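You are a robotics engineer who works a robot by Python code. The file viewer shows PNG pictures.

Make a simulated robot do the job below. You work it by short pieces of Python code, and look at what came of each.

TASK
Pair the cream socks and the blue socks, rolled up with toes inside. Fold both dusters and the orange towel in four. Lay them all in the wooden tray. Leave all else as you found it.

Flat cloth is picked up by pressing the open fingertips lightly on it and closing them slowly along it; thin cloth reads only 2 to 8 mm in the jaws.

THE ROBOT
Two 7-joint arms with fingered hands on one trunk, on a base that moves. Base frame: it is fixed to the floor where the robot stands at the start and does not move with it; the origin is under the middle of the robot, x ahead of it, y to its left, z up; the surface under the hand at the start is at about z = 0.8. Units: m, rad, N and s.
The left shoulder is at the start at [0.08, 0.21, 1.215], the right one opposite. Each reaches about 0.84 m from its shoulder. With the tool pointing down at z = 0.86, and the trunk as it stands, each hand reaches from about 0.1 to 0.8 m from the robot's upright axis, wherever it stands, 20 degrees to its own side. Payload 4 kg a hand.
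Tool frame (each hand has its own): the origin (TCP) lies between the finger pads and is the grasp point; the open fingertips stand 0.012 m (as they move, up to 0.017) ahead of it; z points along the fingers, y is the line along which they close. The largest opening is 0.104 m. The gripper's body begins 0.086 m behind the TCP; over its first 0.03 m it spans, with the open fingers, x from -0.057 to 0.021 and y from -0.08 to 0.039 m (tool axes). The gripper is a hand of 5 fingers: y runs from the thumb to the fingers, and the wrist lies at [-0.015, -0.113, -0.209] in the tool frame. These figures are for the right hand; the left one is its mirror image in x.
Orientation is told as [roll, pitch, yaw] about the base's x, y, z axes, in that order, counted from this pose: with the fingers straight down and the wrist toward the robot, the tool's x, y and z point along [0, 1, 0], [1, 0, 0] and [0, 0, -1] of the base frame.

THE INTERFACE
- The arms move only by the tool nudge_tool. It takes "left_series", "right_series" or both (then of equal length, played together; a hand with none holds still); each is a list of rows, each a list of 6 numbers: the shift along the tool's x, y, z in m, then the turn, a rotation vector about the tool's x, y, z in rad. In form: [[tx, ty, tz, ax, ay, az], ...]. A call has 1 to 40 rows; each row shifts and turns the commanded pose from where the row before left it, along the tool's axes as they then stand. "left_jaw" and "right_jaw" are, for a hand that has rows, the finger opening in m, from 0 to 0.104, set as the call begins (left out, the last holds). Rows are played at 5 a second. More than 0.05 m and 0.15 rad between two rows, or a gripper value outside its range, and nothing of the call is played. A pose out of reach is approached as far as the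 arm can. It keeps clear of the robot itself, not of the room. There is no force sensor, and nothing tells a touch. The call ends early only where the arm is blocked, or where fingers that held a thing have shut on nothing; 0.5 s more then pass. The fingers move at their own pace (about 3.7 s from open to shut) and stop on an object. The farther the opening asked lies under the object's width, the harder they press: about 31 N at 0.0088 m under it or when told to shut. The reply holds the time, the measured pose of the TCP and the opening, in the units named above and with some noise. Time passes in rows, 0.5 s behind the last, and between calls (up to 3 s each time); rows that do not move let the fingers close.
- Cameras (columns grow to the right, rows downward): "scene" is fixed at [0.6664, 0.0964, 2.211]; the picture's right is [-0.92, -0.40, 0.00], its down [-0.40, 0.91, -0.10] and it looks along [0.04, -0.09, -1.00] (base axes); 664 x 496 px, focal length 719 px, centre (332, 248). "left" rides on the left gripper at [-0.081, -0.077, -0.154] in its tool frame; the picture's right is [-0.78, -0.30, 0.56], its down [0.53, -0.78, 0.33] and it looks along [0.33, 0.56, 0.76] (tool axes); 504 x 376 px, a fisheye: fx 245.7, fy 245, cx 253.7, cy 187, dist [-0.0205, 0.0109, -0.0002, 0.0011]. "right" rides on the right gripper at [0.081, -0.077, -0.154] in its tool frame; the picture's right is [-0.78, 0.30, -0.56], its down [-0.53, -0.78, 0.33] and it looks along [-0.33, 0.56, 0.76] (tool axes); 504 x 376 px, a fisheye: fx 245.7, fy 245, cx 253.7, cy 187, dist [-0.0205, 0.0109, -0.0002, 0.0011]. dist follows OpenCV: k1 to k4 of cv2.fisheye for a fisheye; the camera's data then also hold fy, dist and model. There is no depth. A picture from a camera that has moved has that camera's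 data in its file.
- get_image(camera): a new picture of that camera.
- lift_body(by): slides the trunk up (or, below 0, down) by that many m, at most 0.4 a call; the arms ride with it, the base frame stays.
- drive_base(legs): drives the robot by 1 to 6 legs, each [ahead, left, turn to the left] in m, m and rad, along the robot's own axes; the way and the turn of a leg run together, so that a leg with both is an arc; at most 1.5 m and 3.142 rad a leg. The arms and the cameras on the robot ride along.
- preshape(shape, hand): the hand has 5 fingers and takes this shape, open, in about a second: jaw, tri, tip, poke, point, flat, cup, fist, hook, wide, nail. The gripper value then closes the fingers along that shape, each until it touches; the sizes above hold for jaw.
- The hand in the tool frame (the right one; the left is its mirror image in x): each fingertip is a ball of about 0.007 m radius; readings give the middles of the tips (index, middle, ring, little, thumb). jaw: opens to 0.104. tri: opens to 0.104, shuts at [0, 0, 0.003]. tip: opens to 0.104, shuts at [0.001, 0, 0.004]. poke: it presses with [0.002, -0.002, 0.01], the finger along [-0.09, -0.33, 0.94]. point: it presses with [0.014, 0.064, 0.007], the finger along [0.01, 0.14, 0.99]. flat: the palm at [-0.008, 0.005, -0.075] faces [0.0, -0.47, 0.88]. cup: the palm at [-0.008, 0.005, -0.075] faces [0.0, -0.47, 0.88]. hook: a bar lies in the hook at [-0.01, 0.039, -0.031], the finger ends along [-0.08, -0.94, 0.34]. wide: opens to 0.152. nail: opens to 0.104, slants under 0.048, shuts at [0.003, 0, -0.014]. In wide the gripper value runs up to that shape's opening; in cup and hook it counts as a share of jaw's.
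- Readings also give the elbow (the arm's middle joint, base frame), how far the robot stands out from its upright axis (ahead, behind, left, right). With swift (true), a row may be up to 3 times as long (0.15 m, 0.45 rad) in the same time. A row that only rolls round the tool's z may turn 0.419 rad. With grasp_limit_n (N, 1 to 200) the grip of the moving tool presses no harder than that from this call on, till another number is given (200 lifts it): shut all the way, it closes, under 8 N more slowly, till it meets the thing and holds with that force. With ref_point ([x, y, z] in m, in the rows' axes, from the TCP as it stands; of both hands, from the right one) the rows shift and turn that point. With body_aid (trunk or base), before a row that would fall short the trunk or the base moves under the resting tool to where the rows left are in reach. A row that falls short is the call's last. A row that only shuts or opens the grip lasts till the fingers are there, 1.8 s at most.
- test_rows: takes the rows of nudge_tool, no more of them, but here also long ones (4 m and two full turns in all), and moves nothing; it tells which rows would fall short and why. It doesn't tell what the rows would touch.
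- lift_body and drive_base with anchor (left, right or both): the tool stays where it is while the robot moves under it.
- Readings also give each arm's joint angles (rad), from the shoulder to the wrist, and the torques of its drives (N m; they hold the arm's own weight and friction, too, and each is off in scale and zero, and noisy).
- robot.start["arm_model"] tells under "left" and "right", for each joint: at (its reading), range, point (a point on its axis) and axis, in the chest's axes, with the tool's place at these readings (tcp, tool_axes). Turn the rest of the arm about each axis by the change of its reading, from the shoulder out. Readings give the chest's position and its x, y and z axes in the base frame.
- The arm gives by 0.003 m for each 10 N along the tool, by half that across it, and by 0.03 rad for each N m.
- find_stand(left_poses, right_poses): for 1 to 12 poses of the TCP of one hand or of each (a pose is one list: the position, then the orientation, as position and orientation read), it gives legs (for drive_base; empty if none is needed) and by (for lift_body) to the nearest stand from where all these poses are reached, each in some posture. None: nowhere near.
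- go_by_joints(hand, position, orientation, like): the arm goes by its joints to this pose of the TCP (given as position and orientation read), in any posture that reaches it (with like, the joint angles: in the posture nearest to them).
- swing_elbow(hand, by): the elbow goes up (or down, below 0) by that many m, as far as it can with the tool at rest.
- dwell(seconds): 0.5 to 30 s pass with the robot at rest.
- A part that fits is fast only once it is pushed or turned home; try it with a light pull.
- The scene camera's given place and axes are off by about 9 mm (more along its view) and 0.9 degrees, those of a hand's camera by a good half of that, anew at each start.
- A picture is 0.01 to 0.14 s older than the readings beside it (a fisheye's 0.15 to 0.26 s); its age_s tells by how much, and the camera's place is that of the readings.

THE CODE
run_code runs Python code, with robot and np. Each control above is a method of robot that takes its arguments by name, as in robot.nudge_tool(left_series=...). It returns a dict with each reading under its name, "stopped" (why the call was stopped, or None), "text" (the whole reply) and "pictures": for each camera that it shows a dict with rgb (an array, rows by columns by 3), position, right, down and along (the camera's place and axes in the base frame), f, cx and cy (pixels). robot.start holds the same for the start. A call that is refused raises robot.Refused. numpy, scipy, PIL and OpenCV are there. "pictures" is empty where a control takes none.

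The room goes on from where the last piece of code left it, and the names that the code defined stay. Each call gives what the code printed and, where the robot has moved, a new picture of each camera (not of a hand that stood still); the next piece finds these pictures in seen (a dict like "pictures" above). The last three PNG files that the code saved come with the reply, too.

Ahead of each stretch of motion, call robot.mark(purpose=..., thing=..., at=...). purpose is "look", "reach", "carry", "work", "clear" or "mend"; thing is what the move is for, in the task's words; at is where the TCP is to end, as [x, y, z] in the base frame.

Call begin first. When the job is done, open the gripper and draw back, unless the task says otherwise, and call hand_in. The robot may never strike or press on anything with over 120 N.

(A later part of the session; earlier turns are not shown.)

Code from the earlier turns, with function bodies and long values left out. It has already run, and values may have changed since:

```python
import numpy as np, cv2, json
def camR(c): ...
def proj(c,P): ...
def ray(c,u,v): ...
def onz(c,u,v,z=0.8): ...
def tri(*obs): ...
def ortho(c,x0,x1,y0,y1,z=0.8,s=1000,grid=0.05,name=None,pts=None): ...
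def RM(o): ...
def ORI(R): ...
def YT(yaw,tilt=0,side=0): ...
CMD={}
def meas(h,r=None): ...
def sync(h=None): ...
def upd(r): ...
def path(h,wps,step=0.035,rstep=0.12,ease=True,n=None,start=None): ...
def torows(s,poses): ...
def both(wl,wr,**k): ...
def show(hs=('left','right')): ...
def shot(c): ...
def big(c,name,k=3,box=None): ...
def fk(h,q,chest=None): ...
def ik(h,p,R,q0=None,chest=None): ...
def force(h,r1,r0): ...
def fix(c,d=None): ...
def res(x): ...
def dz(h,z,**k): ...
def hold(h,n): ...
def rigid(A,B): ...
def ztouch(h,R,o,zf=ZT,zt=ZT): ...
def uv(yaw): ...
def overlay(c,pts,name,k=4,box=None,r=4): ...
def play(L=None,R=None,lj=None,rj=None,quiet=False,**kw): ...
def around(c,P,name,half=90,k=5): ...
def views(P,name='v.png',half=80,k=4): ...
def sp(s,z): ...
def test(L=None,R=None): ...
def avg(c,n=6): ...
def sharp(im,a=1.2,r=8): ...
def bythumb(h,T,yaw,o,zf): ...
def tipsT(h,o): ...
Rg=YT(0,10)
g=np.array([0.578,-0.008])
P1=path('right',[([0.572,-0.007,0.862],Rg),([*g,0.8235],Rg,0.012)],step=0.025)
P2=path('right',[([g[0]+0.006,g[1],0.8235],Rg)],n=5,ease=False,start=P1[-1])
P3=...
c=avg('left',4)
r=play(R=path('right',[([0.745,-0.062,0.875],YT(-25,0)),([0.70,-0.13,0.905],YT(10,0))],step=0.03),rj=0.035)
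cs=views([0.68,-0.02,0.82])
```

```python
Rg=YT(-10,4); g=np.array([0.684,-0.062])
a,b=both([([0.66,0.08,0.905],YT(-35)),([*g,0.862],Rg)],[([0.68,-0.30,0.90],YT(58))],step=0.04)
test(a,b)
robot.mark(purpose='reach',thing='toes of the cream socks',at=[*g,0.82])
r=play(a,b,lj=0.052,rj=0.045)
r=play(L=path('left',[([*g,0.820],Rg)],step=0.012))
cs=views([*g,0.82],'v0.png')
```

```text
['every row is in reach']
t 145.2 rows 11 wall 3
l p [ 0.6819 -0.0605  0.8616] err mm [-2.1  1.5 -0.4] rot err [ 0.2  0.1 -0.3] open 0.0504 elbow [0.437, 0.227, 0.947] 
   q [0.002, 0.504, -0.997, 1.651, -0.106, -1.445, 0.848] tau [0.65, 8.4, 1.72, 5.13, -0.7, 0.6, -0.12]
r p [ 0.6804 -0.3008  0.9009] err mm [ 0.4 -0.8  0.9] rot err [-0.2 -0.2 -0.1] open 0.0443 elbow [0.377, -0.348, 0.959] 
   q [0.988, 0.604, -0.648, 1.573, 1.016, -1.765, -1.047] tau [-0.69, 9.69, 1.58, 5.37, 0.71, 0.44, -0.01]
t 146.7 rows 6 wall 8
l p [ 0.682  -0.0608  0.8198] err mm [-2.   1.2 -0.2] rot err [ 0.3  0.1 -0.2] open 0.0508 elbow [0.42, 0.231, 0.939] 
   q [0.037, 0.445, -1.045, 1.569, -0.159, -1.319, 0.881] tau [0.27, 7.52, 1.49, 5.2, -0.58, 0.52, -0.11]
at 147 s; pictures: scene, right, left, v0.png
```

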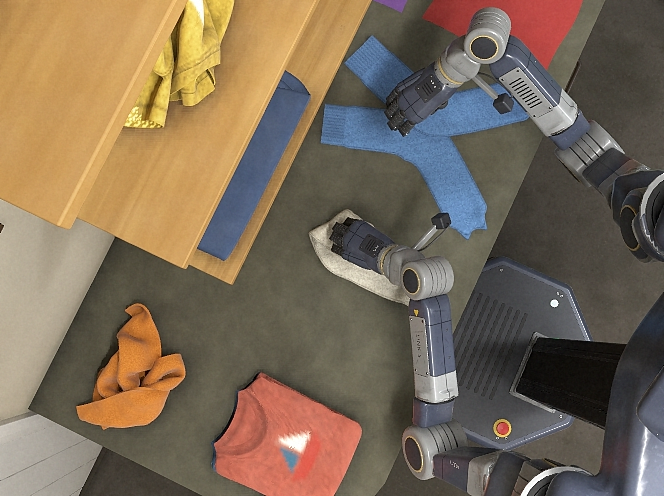

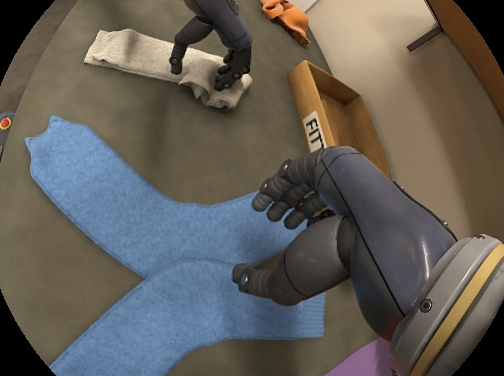

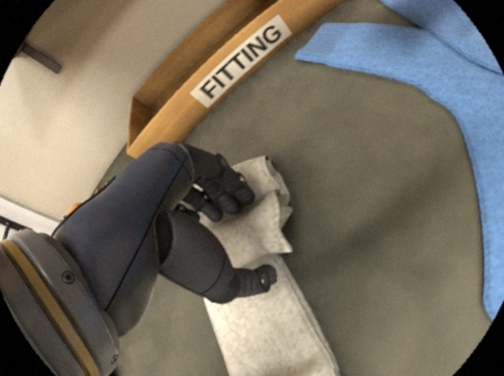

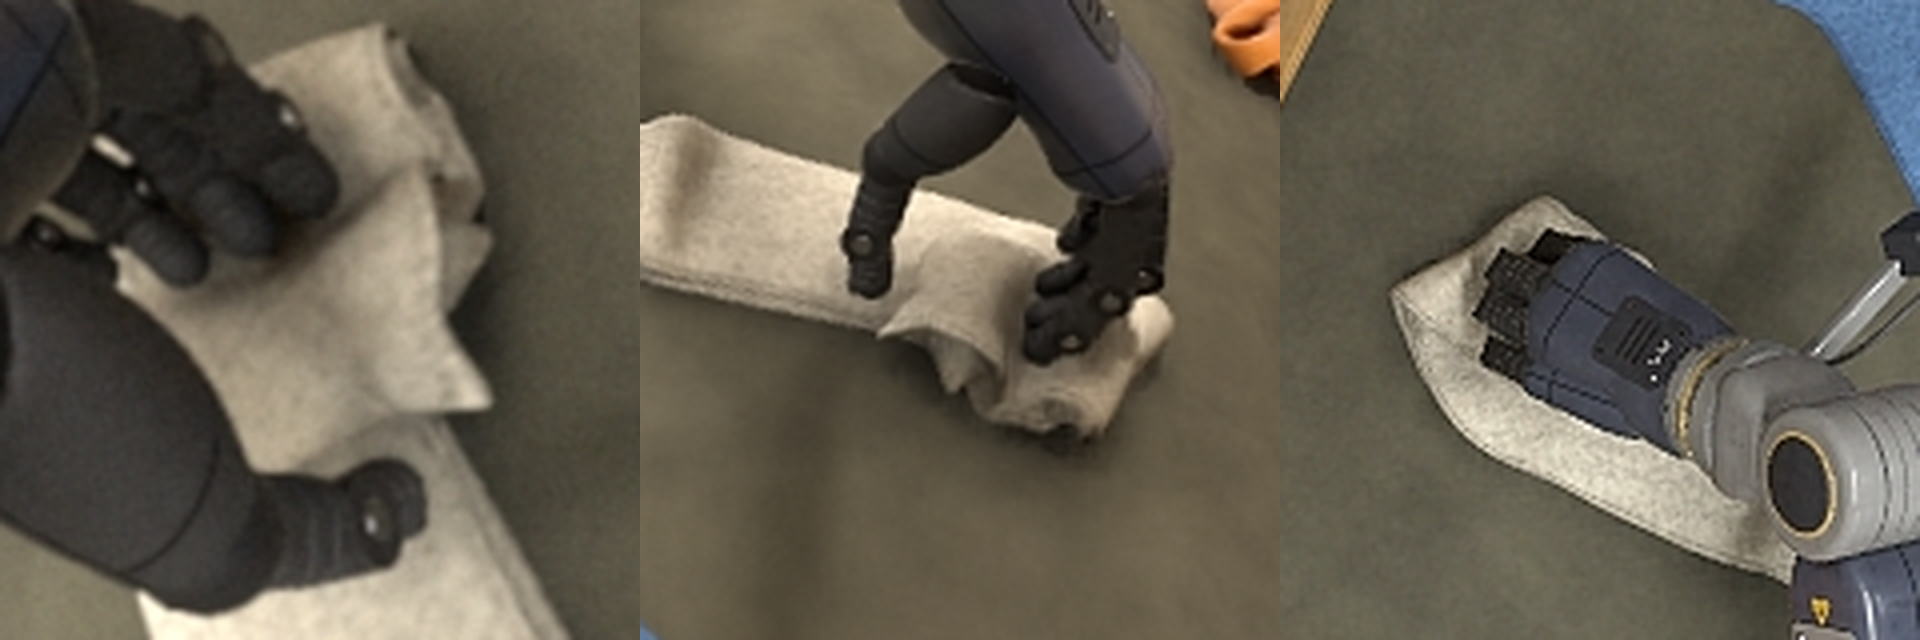

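```python
robot.mark(purpose='work',thing='cream socks: roll up from the toes',at=[0.78,-0.1,0.83])
Rg=YT(-10,2); g2=g+0.018*uv(-10)[0]
r=play(L=path('left',[([*(g+0.002*uv(-10)[0]),0.8185],Rg),([*g2,0.8185],Rg)],n=9,ease=False),lj=0,grasp_limit_n=10); print(r['left_fingertips'])
cs=views([*g2,0.82],'v0.png')
r=play(L=path('left',[([g2[0]+0.006,g2[1]-0.001,0.84],YT(-15,2)),([0.735,-0.072,0.862],YT(-28,0))],step=0.015)); print(r['left_fingertips'])
cs=views([0.735,-0.07,0.84])
```

```text
t 149.1 rows 9 wall 30
l p [ 0.7001 -0.0641  0.8193] err mm [-1.6  1.   0.8] rot err [-0.  -0.2 -0.3] open 0.0 elbow [0.439, 0.227, 0.948] 
   q [0.002, 0.515, -1.002, 1.494, -0.079, -1.311, 0.867] tau [0.17, 7.67, 1.52, 3.7, -0.09, 0.17, -0.1]
[[-0.0071, 0.0029, 0.0036], [0.011, 0.0041, 0.0054], [0.028, 0.0016, 0.0009], [0.0428, 0.0029, -0.0116], [-0.0004, -0.0178, 0.0055]]
t 151.2 rows 6 wall 24
l p [ 0.7331 -0.071   0.8614] err mm [-1.9  1.  -0.6] rot err [ 0.2  0.1 -0.1] open 0.0 elbow [0.484, 0.236, 0.978] 
   q [0.054, 0.696, -0.972, 1.443, 0.29, -1.258, 0.476] tau [0.18, 10.82, 2.65, 5.11, -0.34, 0.6, -0.07]
[[-0.0073, 0.0021, 0.0034], [0.0109, 0.0046, 0.0057], [0.0271, 0.0015, 0.0002], [0.0421, 0.0024, -0.0121], [-0.0007, -0.0149, 0.0038]]
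at 151 s; pictures: scene, left, v0.png, v.png
```

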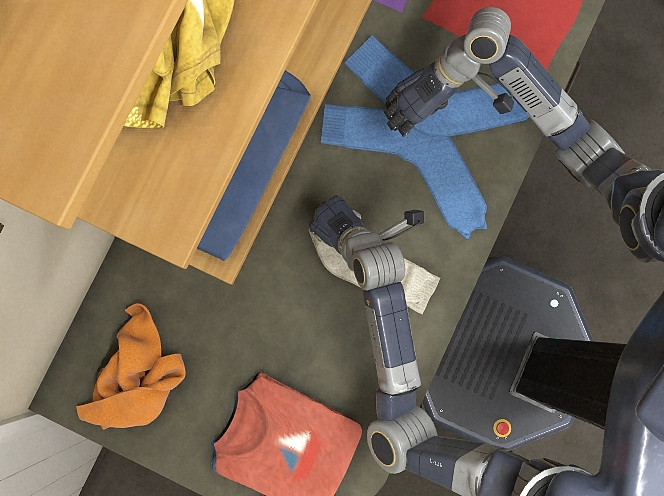

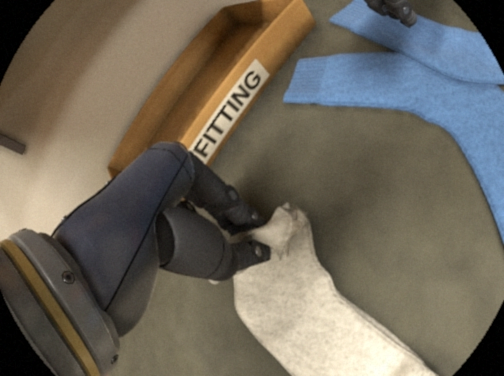

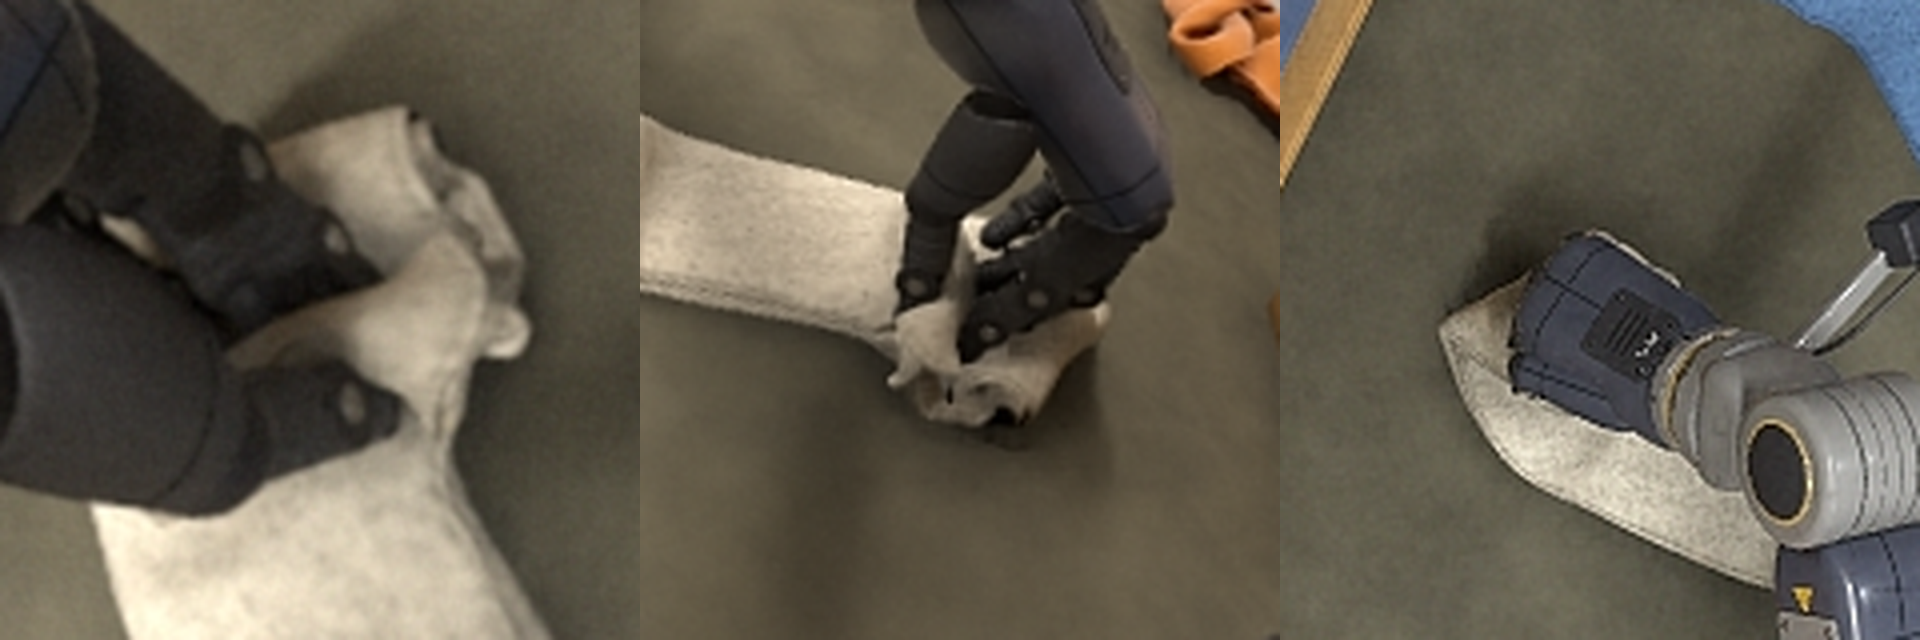

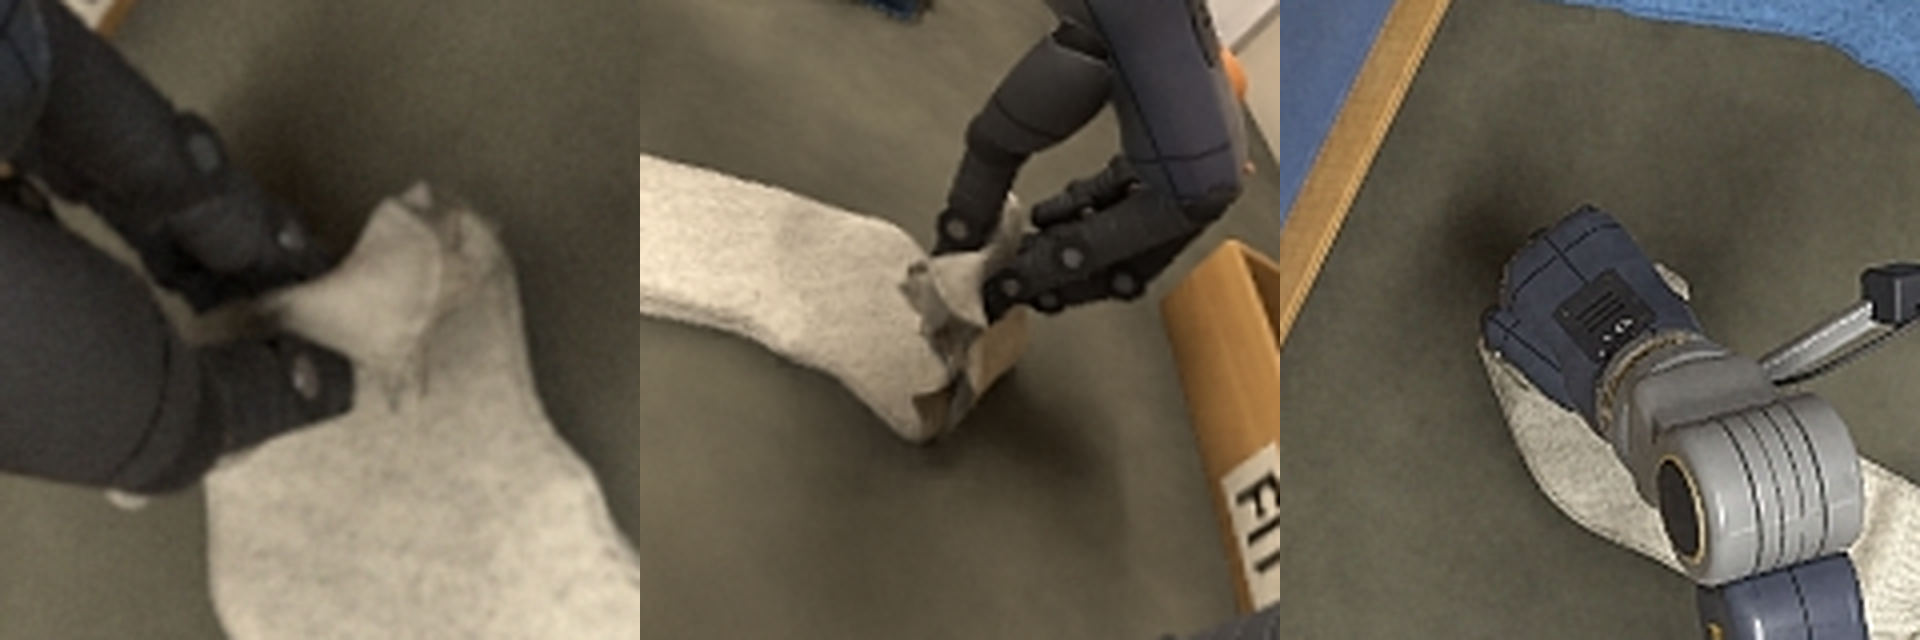

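```python
r=play(L=path('left',[([0.772,-0.096,0.86],YT(-40,-3)),([0.798,-0.119,0.832],YT(-48,-6))],step=0.014)); print(r['left_fingertips'])
cs=views([0.78,-0.10,0.83])
ortho(fix(cs[0]),0.62,0.86,-0.18,0.06,z=0.808,s=3500,grid=0.02,name='o1.png')
sharp(around(cs[1],[0.77,-0.09,0.82],None,50,9),0.8,15).save('r.png')
```

```text
t 153.4 rows 9 wall 29
l p [ 0.7964 -0.1182  0.8313] err mm [-1.6  0.8 -0.7] rot err [ 0.2 -0.1  0.1] open 0.0 elbow [0.541, 0.181, 1.036] 
   q [-0.182, 0.976, -0.885, 0.827, 0.719, -1.035, -0.058] tau [0.56, 14.69, 2.69, 4.67, 0.15, 0.61, -0.19]
[[-0.0073, 0.0021, 0.0034], [0.0112, 0.0047, 0.0038], [0.0283, -0.0005, -0.0004], [0.0421, 0.0024, -0.0121], [-0.0007, -0.0149, 0.0038]]
at 153 s; pictures: scene, left, v.png, o1.png, r.png
```

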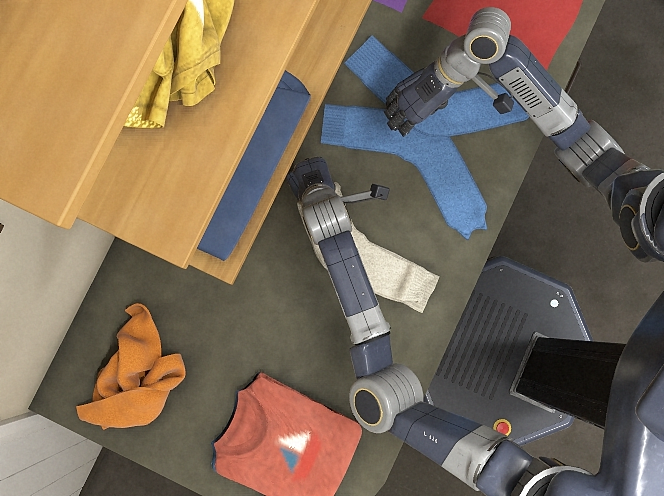

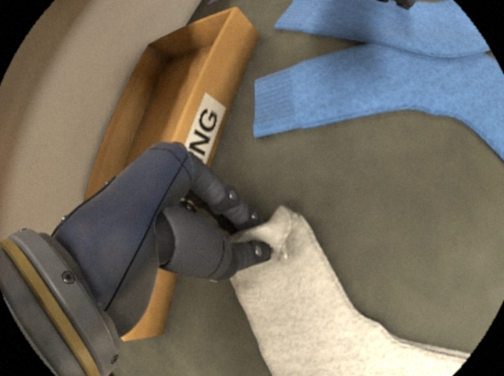

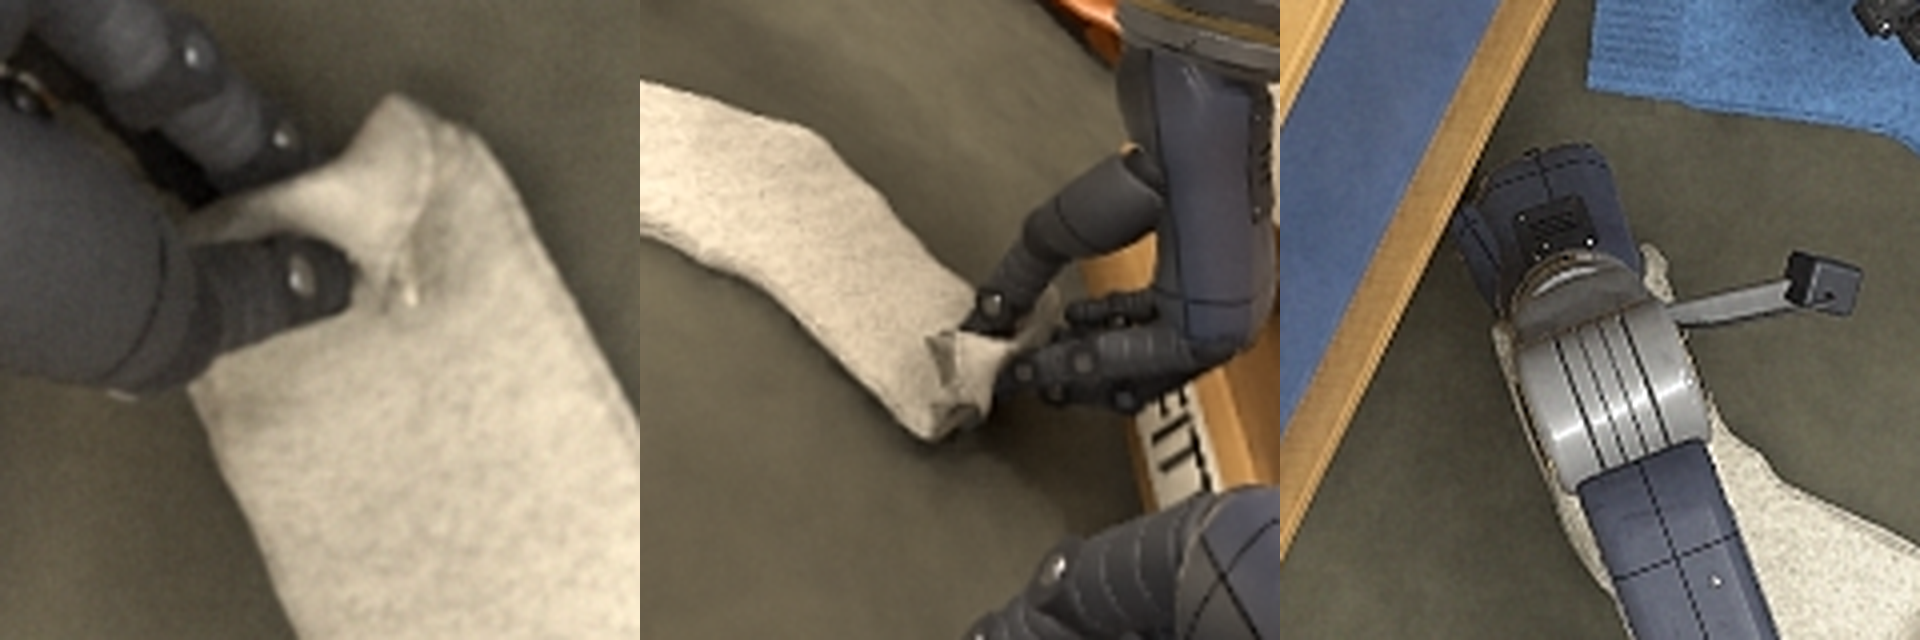

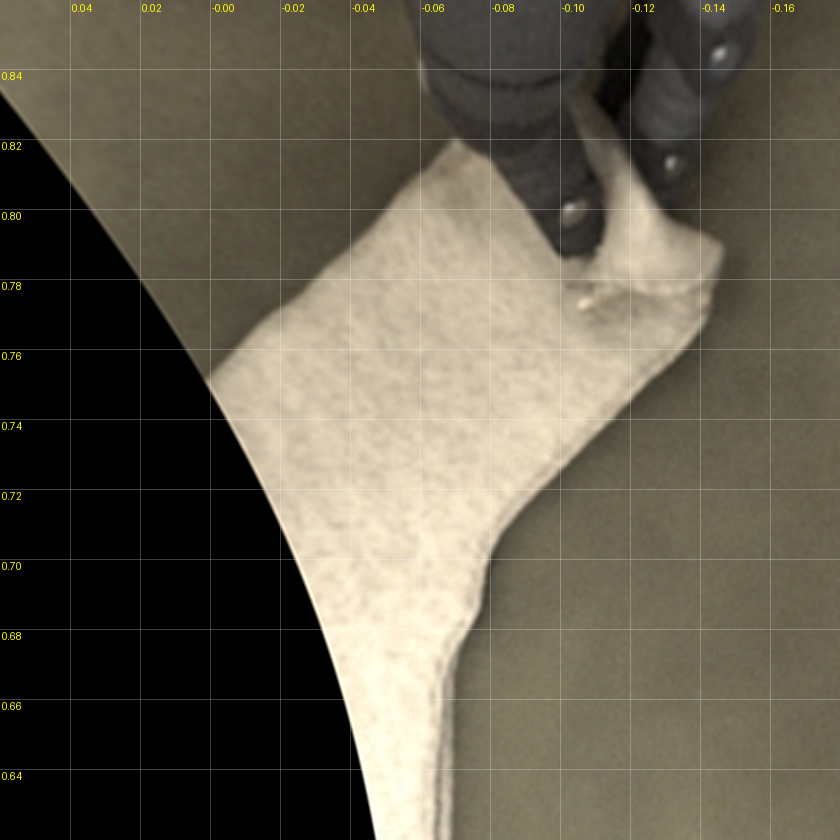

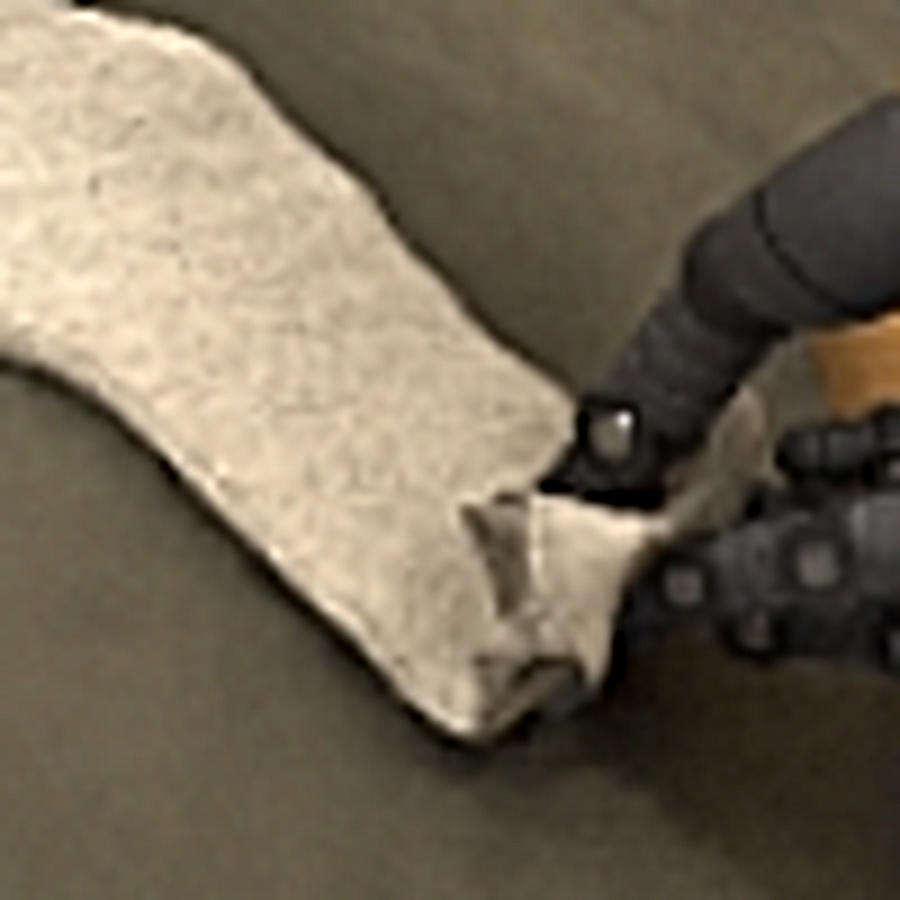

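```python
yaw=-47; f_,v_=uv(yaw); g2=np.array([0.798,-0.119])
def sp(s,z,v=0): return [*(g2-s*f_+v*v_),z]
P=path('left',[(sp(0.008,0.842,0.002),YT(yaw,10)),(sp(0.028,0.843,0.005),YT(yaw,32)),(sp(0.044,0.829,0.007),YT(yaw,52))],step=0.012,rstep=0.1)
test(L=P)
r=play(L=P)
cs=views(sp(0.03,0.82),'v0.png')
```

```text
['every row is in reach']
t 156.6 rows 13 wall 40
l p [ 0.7714 -0.0802  0.8293] err mm [-1.7  1.8  0.3] rot err [ 0.  -0.1 -0.2] open 0.0 elbow [0.488, 0.331, 1.013] 
   q [0.492, 0.812, -1.925, 1.145, 1.23, 0.545, -0.271] tau [0.42, 8.87, 3.39, 3.54, -0.19, 1.22, -0.13]
at 157 s; pictures: scene, left, v0.png
```

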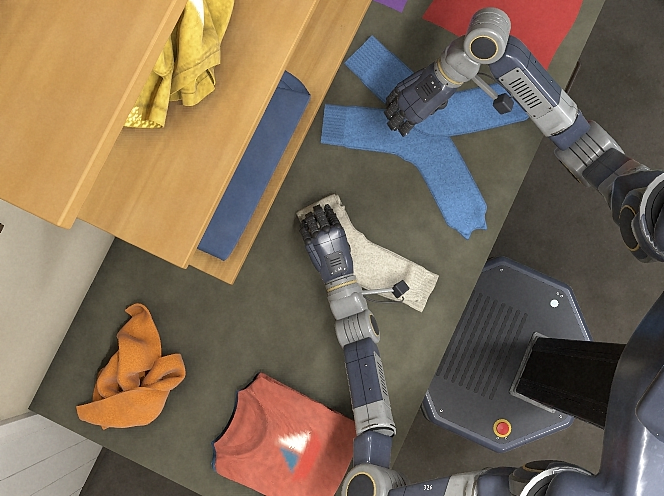

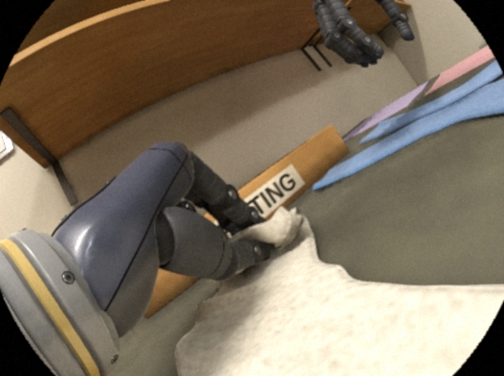

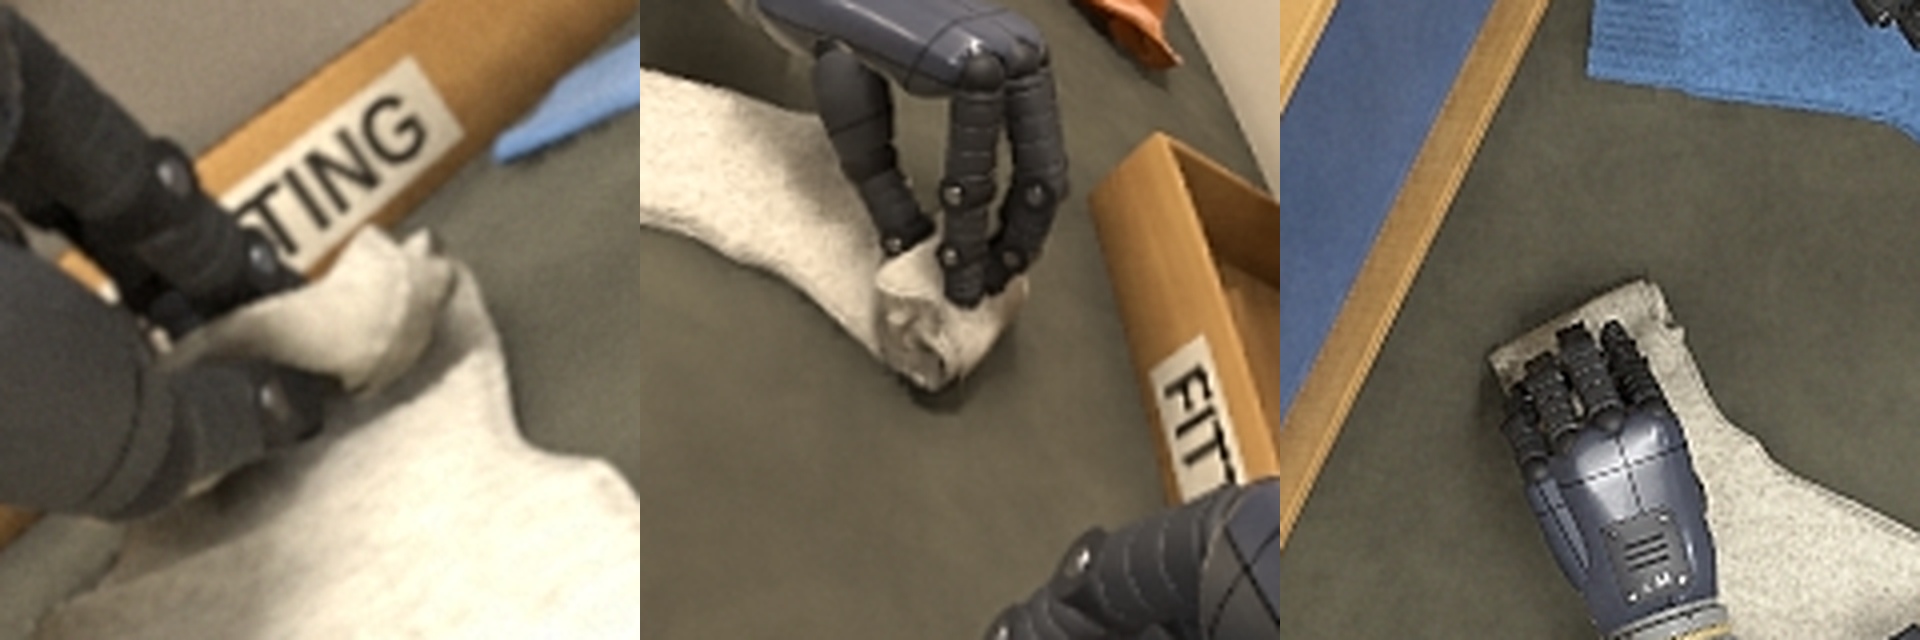

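```python
r=play(L=path('left',[(sp(0.054,0.827,0.007),YT(yaw,36)),(sp(0.068,0.8245,0.007),YT(yaw,16))],n=6,ease=False),lj=0.026,quiet=True,grasp_limit_n=200)
cs=views(sp(0.04,0.82),'v0.png')
r=play(L=path('left',[(sp(0.076,0.835,0.007),YT(yaw,12)),(sp(0.07,0.856,0.007),YT(yaw,5),0.015)],step=0.009),lj=0.034)
cs=views(sp(0.04,0.82))
ortho(fix(cs[0]),0.62,0.86,-0.18,0.06,z=0.818,s=3500,grid=0.02,name='o1.png')
```

```text
TEXT ['left hand out of reach, approached as far as the arm can: row 4 (row 4: joint 3, 5 at its end (1 is at the shoulder); short by 0.011 m and 0.07 rad)']
t 159.7 rows 5 wall 10
l p [ 0.7512 -0.0566  0.8392] err mm [ -4.2   6.4 -16.8] rot err [-4.  -3.3 -0.8] open 0.0328 elbow [0.596, 0.228, 1.271] 
   q [0.026, 1.7, -2.56, 1.41, 2.883, 0.248, -0.672] tau [0.66, 13.26, 3.09, -2.26, -0.05, 0.79, -0.2]
at 160 s; pictures: scene, left, v0.png, v.png, o1.png
```

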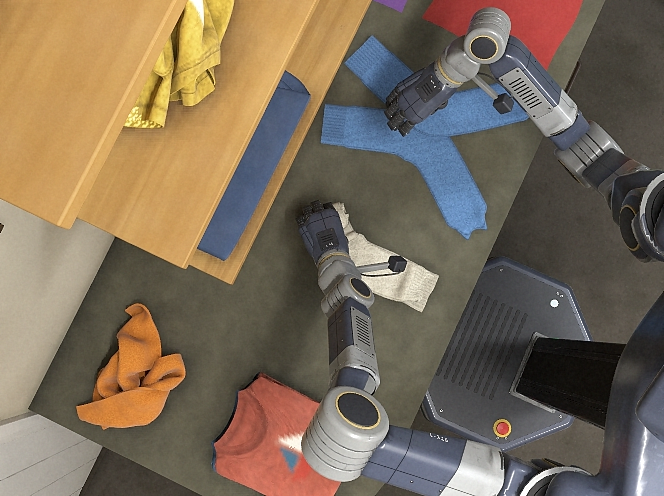

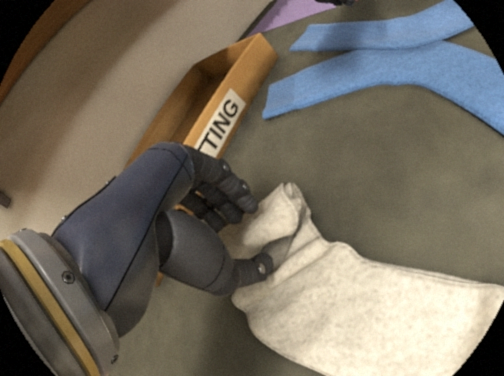

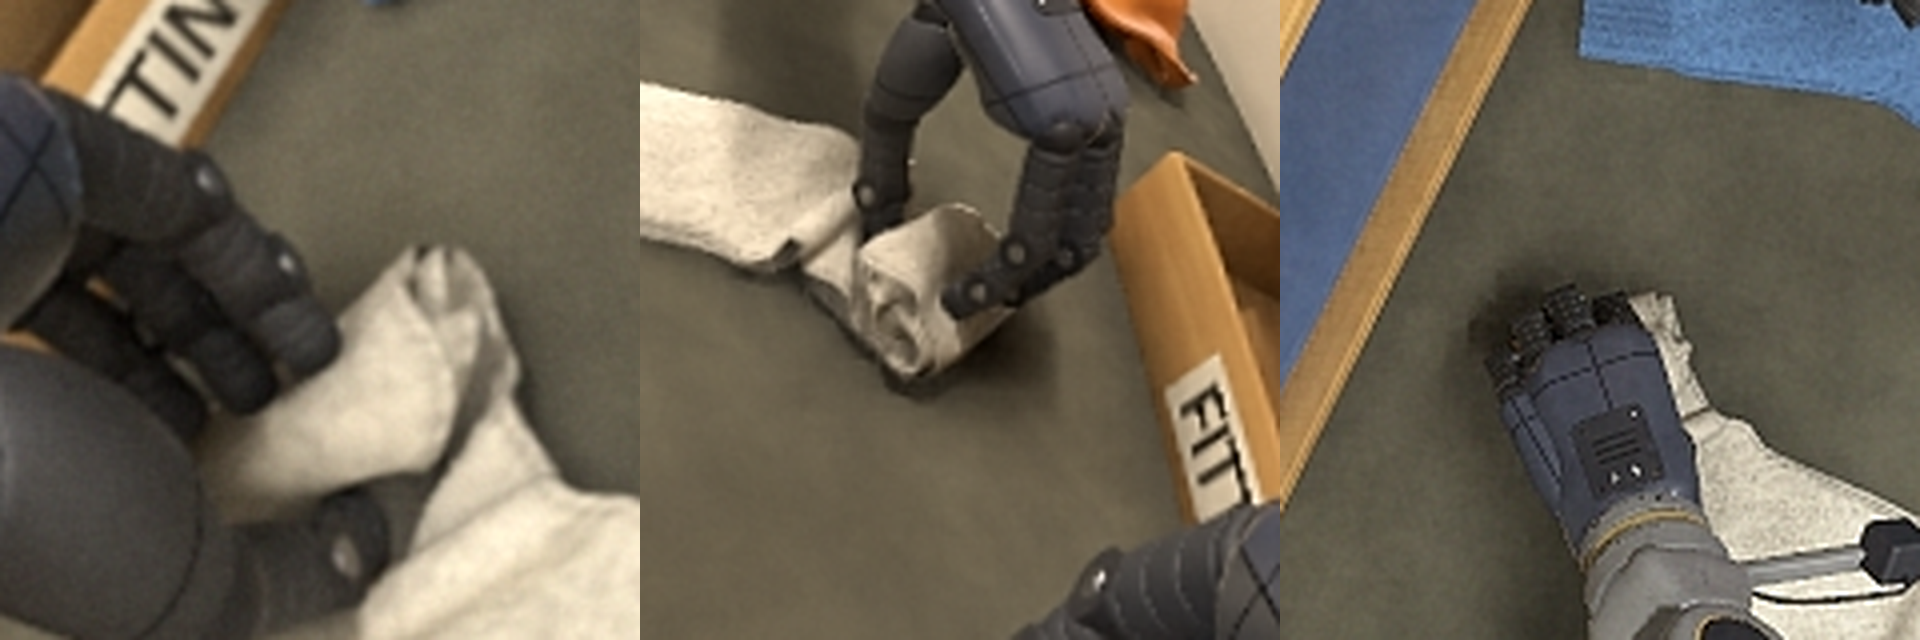

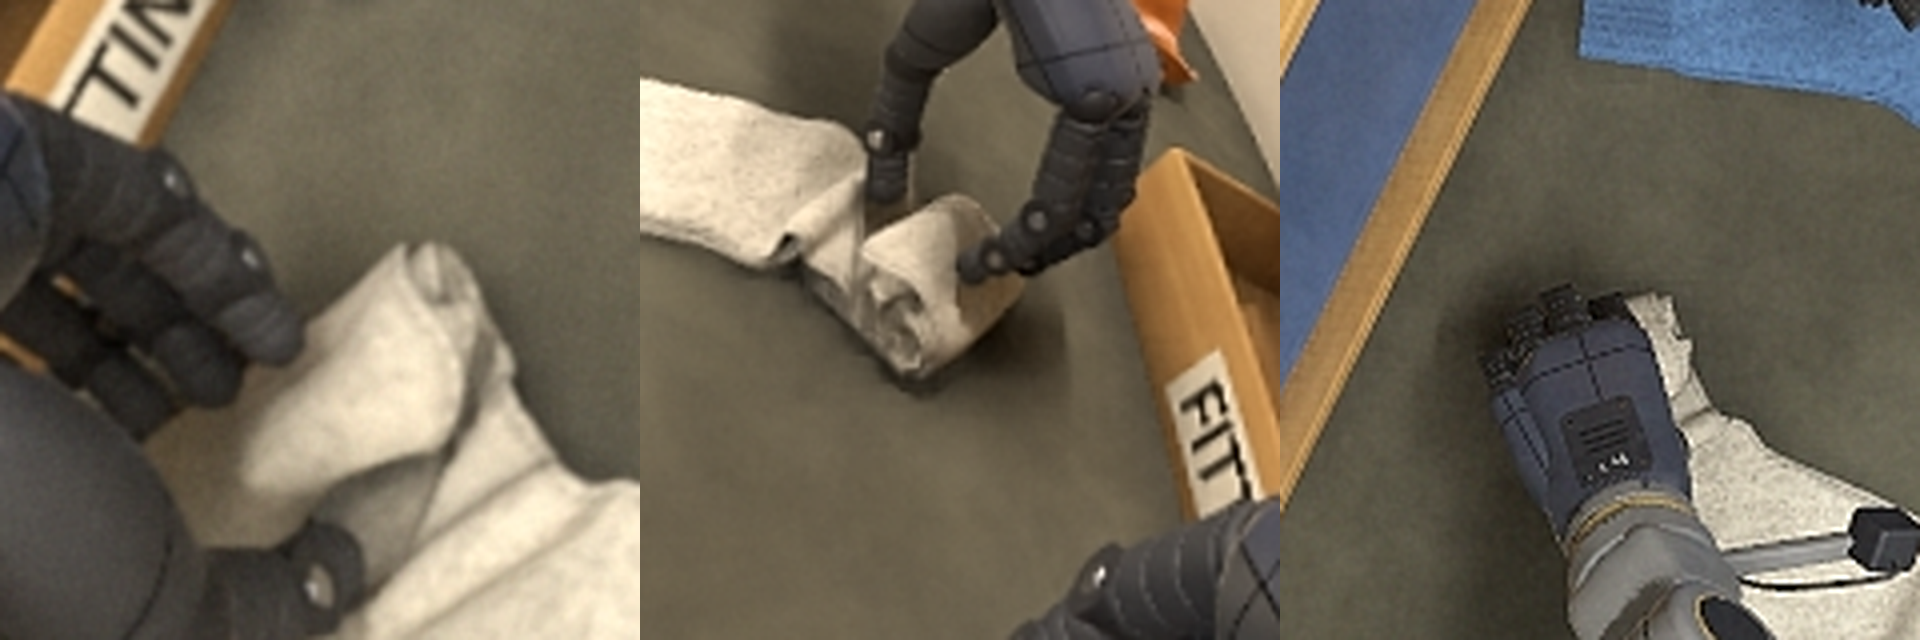

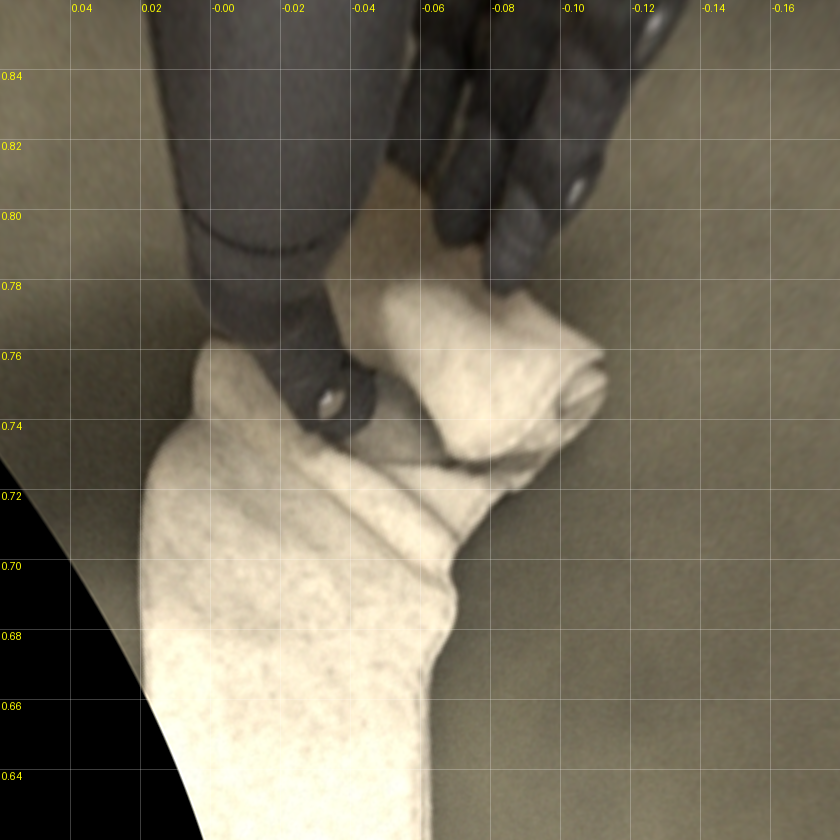

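```python
sync('left'); p,R=CMD['left']; print(p,np.degrees(ORI(R)))
Pup=path('left',[(p+[-0.005,0.005,0.045],R)],step=0.02); test(L=Pup)
q0,e=ik('left',*Pup[-1]); print(q0.round(2),e)
tgt=np.array([0.772,-0.082,0.885]); Rt=YT(-45,-3)
q1,e=ik('left',tgt,Rt,q0=[0.05,0.95,-1.1,1.15,0.72,-1.0,0.2]); print(q1.round(2),e)
for t in np.linspace(0,1,9):
    a,Ra,pts,_=fk('left',q0+(q1-q0)*t); print(round(t,2),a.round(3),np.degrees(ORI(Ra)).round(),'wrist',pts[5].round(2),'elbow',pts[3].round(2))
sharp(around(cs[1],[0.77,-0.07,0.82],None,45,10),0.8,15).save('r.png')
```

```text
[ 0.7512 -0.0566  0.8392] [ -0.2864789  -10.19864875 -47.72738433]
['every row is in reach']
[ 0.09  1.81 -2.52  1.5   2.81  0.19 -0.6 ] 0.00694375031609903
[ 0.08  0.99 -1.11  1.2   0.77 -1.13  0.15] 8.785023471182323e-07
0.0 [ 0.747 -0.05   0.884] [ -2. -11. -49.] wrist [0.66 0.08 1.07] elbow [0.59 0.25 1.3 ]
0.12 [ 0.695 -0.114  0.887] [ -8. -11. -59.] wrist [0.66 0.04 1.07] elbow [0.59 0.25 1.27]
0.25 [ 0.658 -0.156  0.896] [-11. -12. -68.] wrist [0.65 0.01 1.07] elbow [0.6  0.25 1.24]
0.38 [ 0.64  -0.18   0.907] [-11. -12. -74.] wrist [ 0.65 -0.02  1.08] elbow [0.6  0.25 1.2 ]
0.5 [ 0.643 -0.191  0.914] [ -9. -12. -76.] wrist [ 0.65 -0.03  1.09] elbow [0.6  0.25 1.17]
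0.62 [ 0.664 -0.188  0.917] [ -7. -10. -74.] wrist [ 0.66 -0.04  1.1 ] elbow [0.59 0.25 1.14]
0.75 [ 0.698 -0.171  0.915] [ -4.  -7. -68.] wrist [ 0.68 -0.03  1.11] elbow [0.58 0.25 1.1 ]
0.88 [ 0.738 -0.136  0.904] [ -2.  -2. -58.] wrist [ 0.69 -0.02  1.11] elbow [0.56 0.25 1.07]
1.0 [ 0.772 -0.082  0.885] [  0.   3. -45.] wrist [0.71 0.   1.1 ] elbow [0.54 0.25 1.04]
at 160 s; pictures: scene, r.png
```

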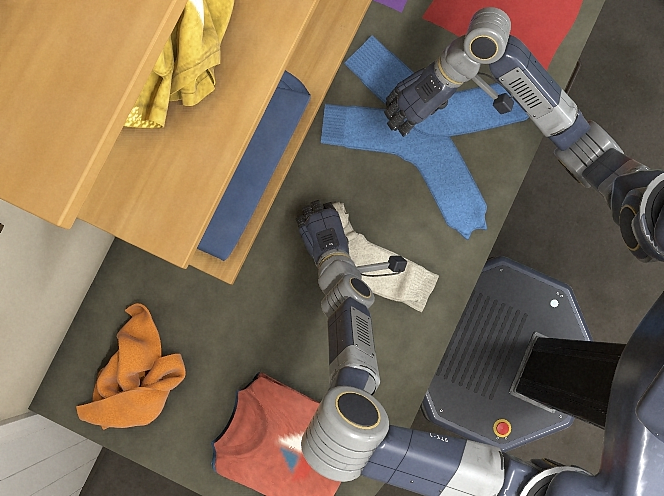

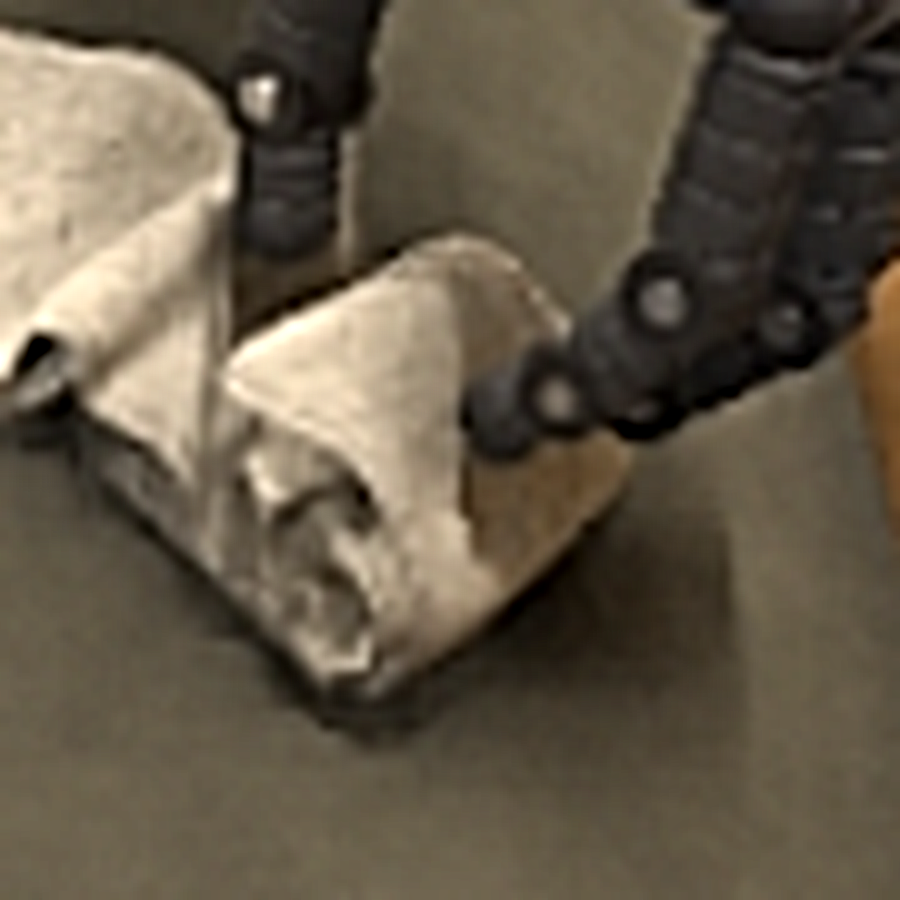

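```python
robot.mark(purpose='mend',thing='left arm posture, back over the cream socks',at=list(tgt))
r=play(L=Pup)
def gbj(h,p,R,like=None):
    a=dict(hand=h,position=[float(x) for x in p],orientation=[float(x) for x in ORI(R)])
    if like is not None: a['like']=[float(x) for x in like]
    r=upd(robot.go_by_joints(**a)); CMD[h]=(np.array(p,float),R); print(r['stopped'],r['time']); show([h]); return r
r=gbj('left',tgt,Rt,q1)
cs=views([0.76,-0.07,0.82])
ortho(fix(cs[0]),0.62,0.86,-0.18,0.06,z=0.818,s=3500,grid=0.02,name='o1.png')
```

```text
t 162.4 rows 5 wall 5
l p [ 0.746  -0.0516  0.8839] err mm [-0.2  0.  -0.3] rot err [-0.6  0.3  0. ] open 0.0328 elbow [0.584, 0.234, 1.313] 
   q [0.047, 1.845, -2.562, 1.518, 2.883, 0.222, -0.602] tau [0.42, 13.39, 2.9, -2.7, 0.0, 0.72, -0.07]
None 165.7
l p [ 0.7714 -0.0829  0.8845] err mm [-0.6 -0.9 -0.5] rot err [-0.1  0.3  0.1] open 0.0328 elbow [0.54, 0.243, 1.036] 
   q [0.065, 0.965, -1.065, 1.208, 0.742, -1.154, 0.141] tau [0.41, 13.19, 3.28, 3.73, -0.03, 0.81, -0.15]
at 166 s; pictures: scene, left, v.png, o1.png
```

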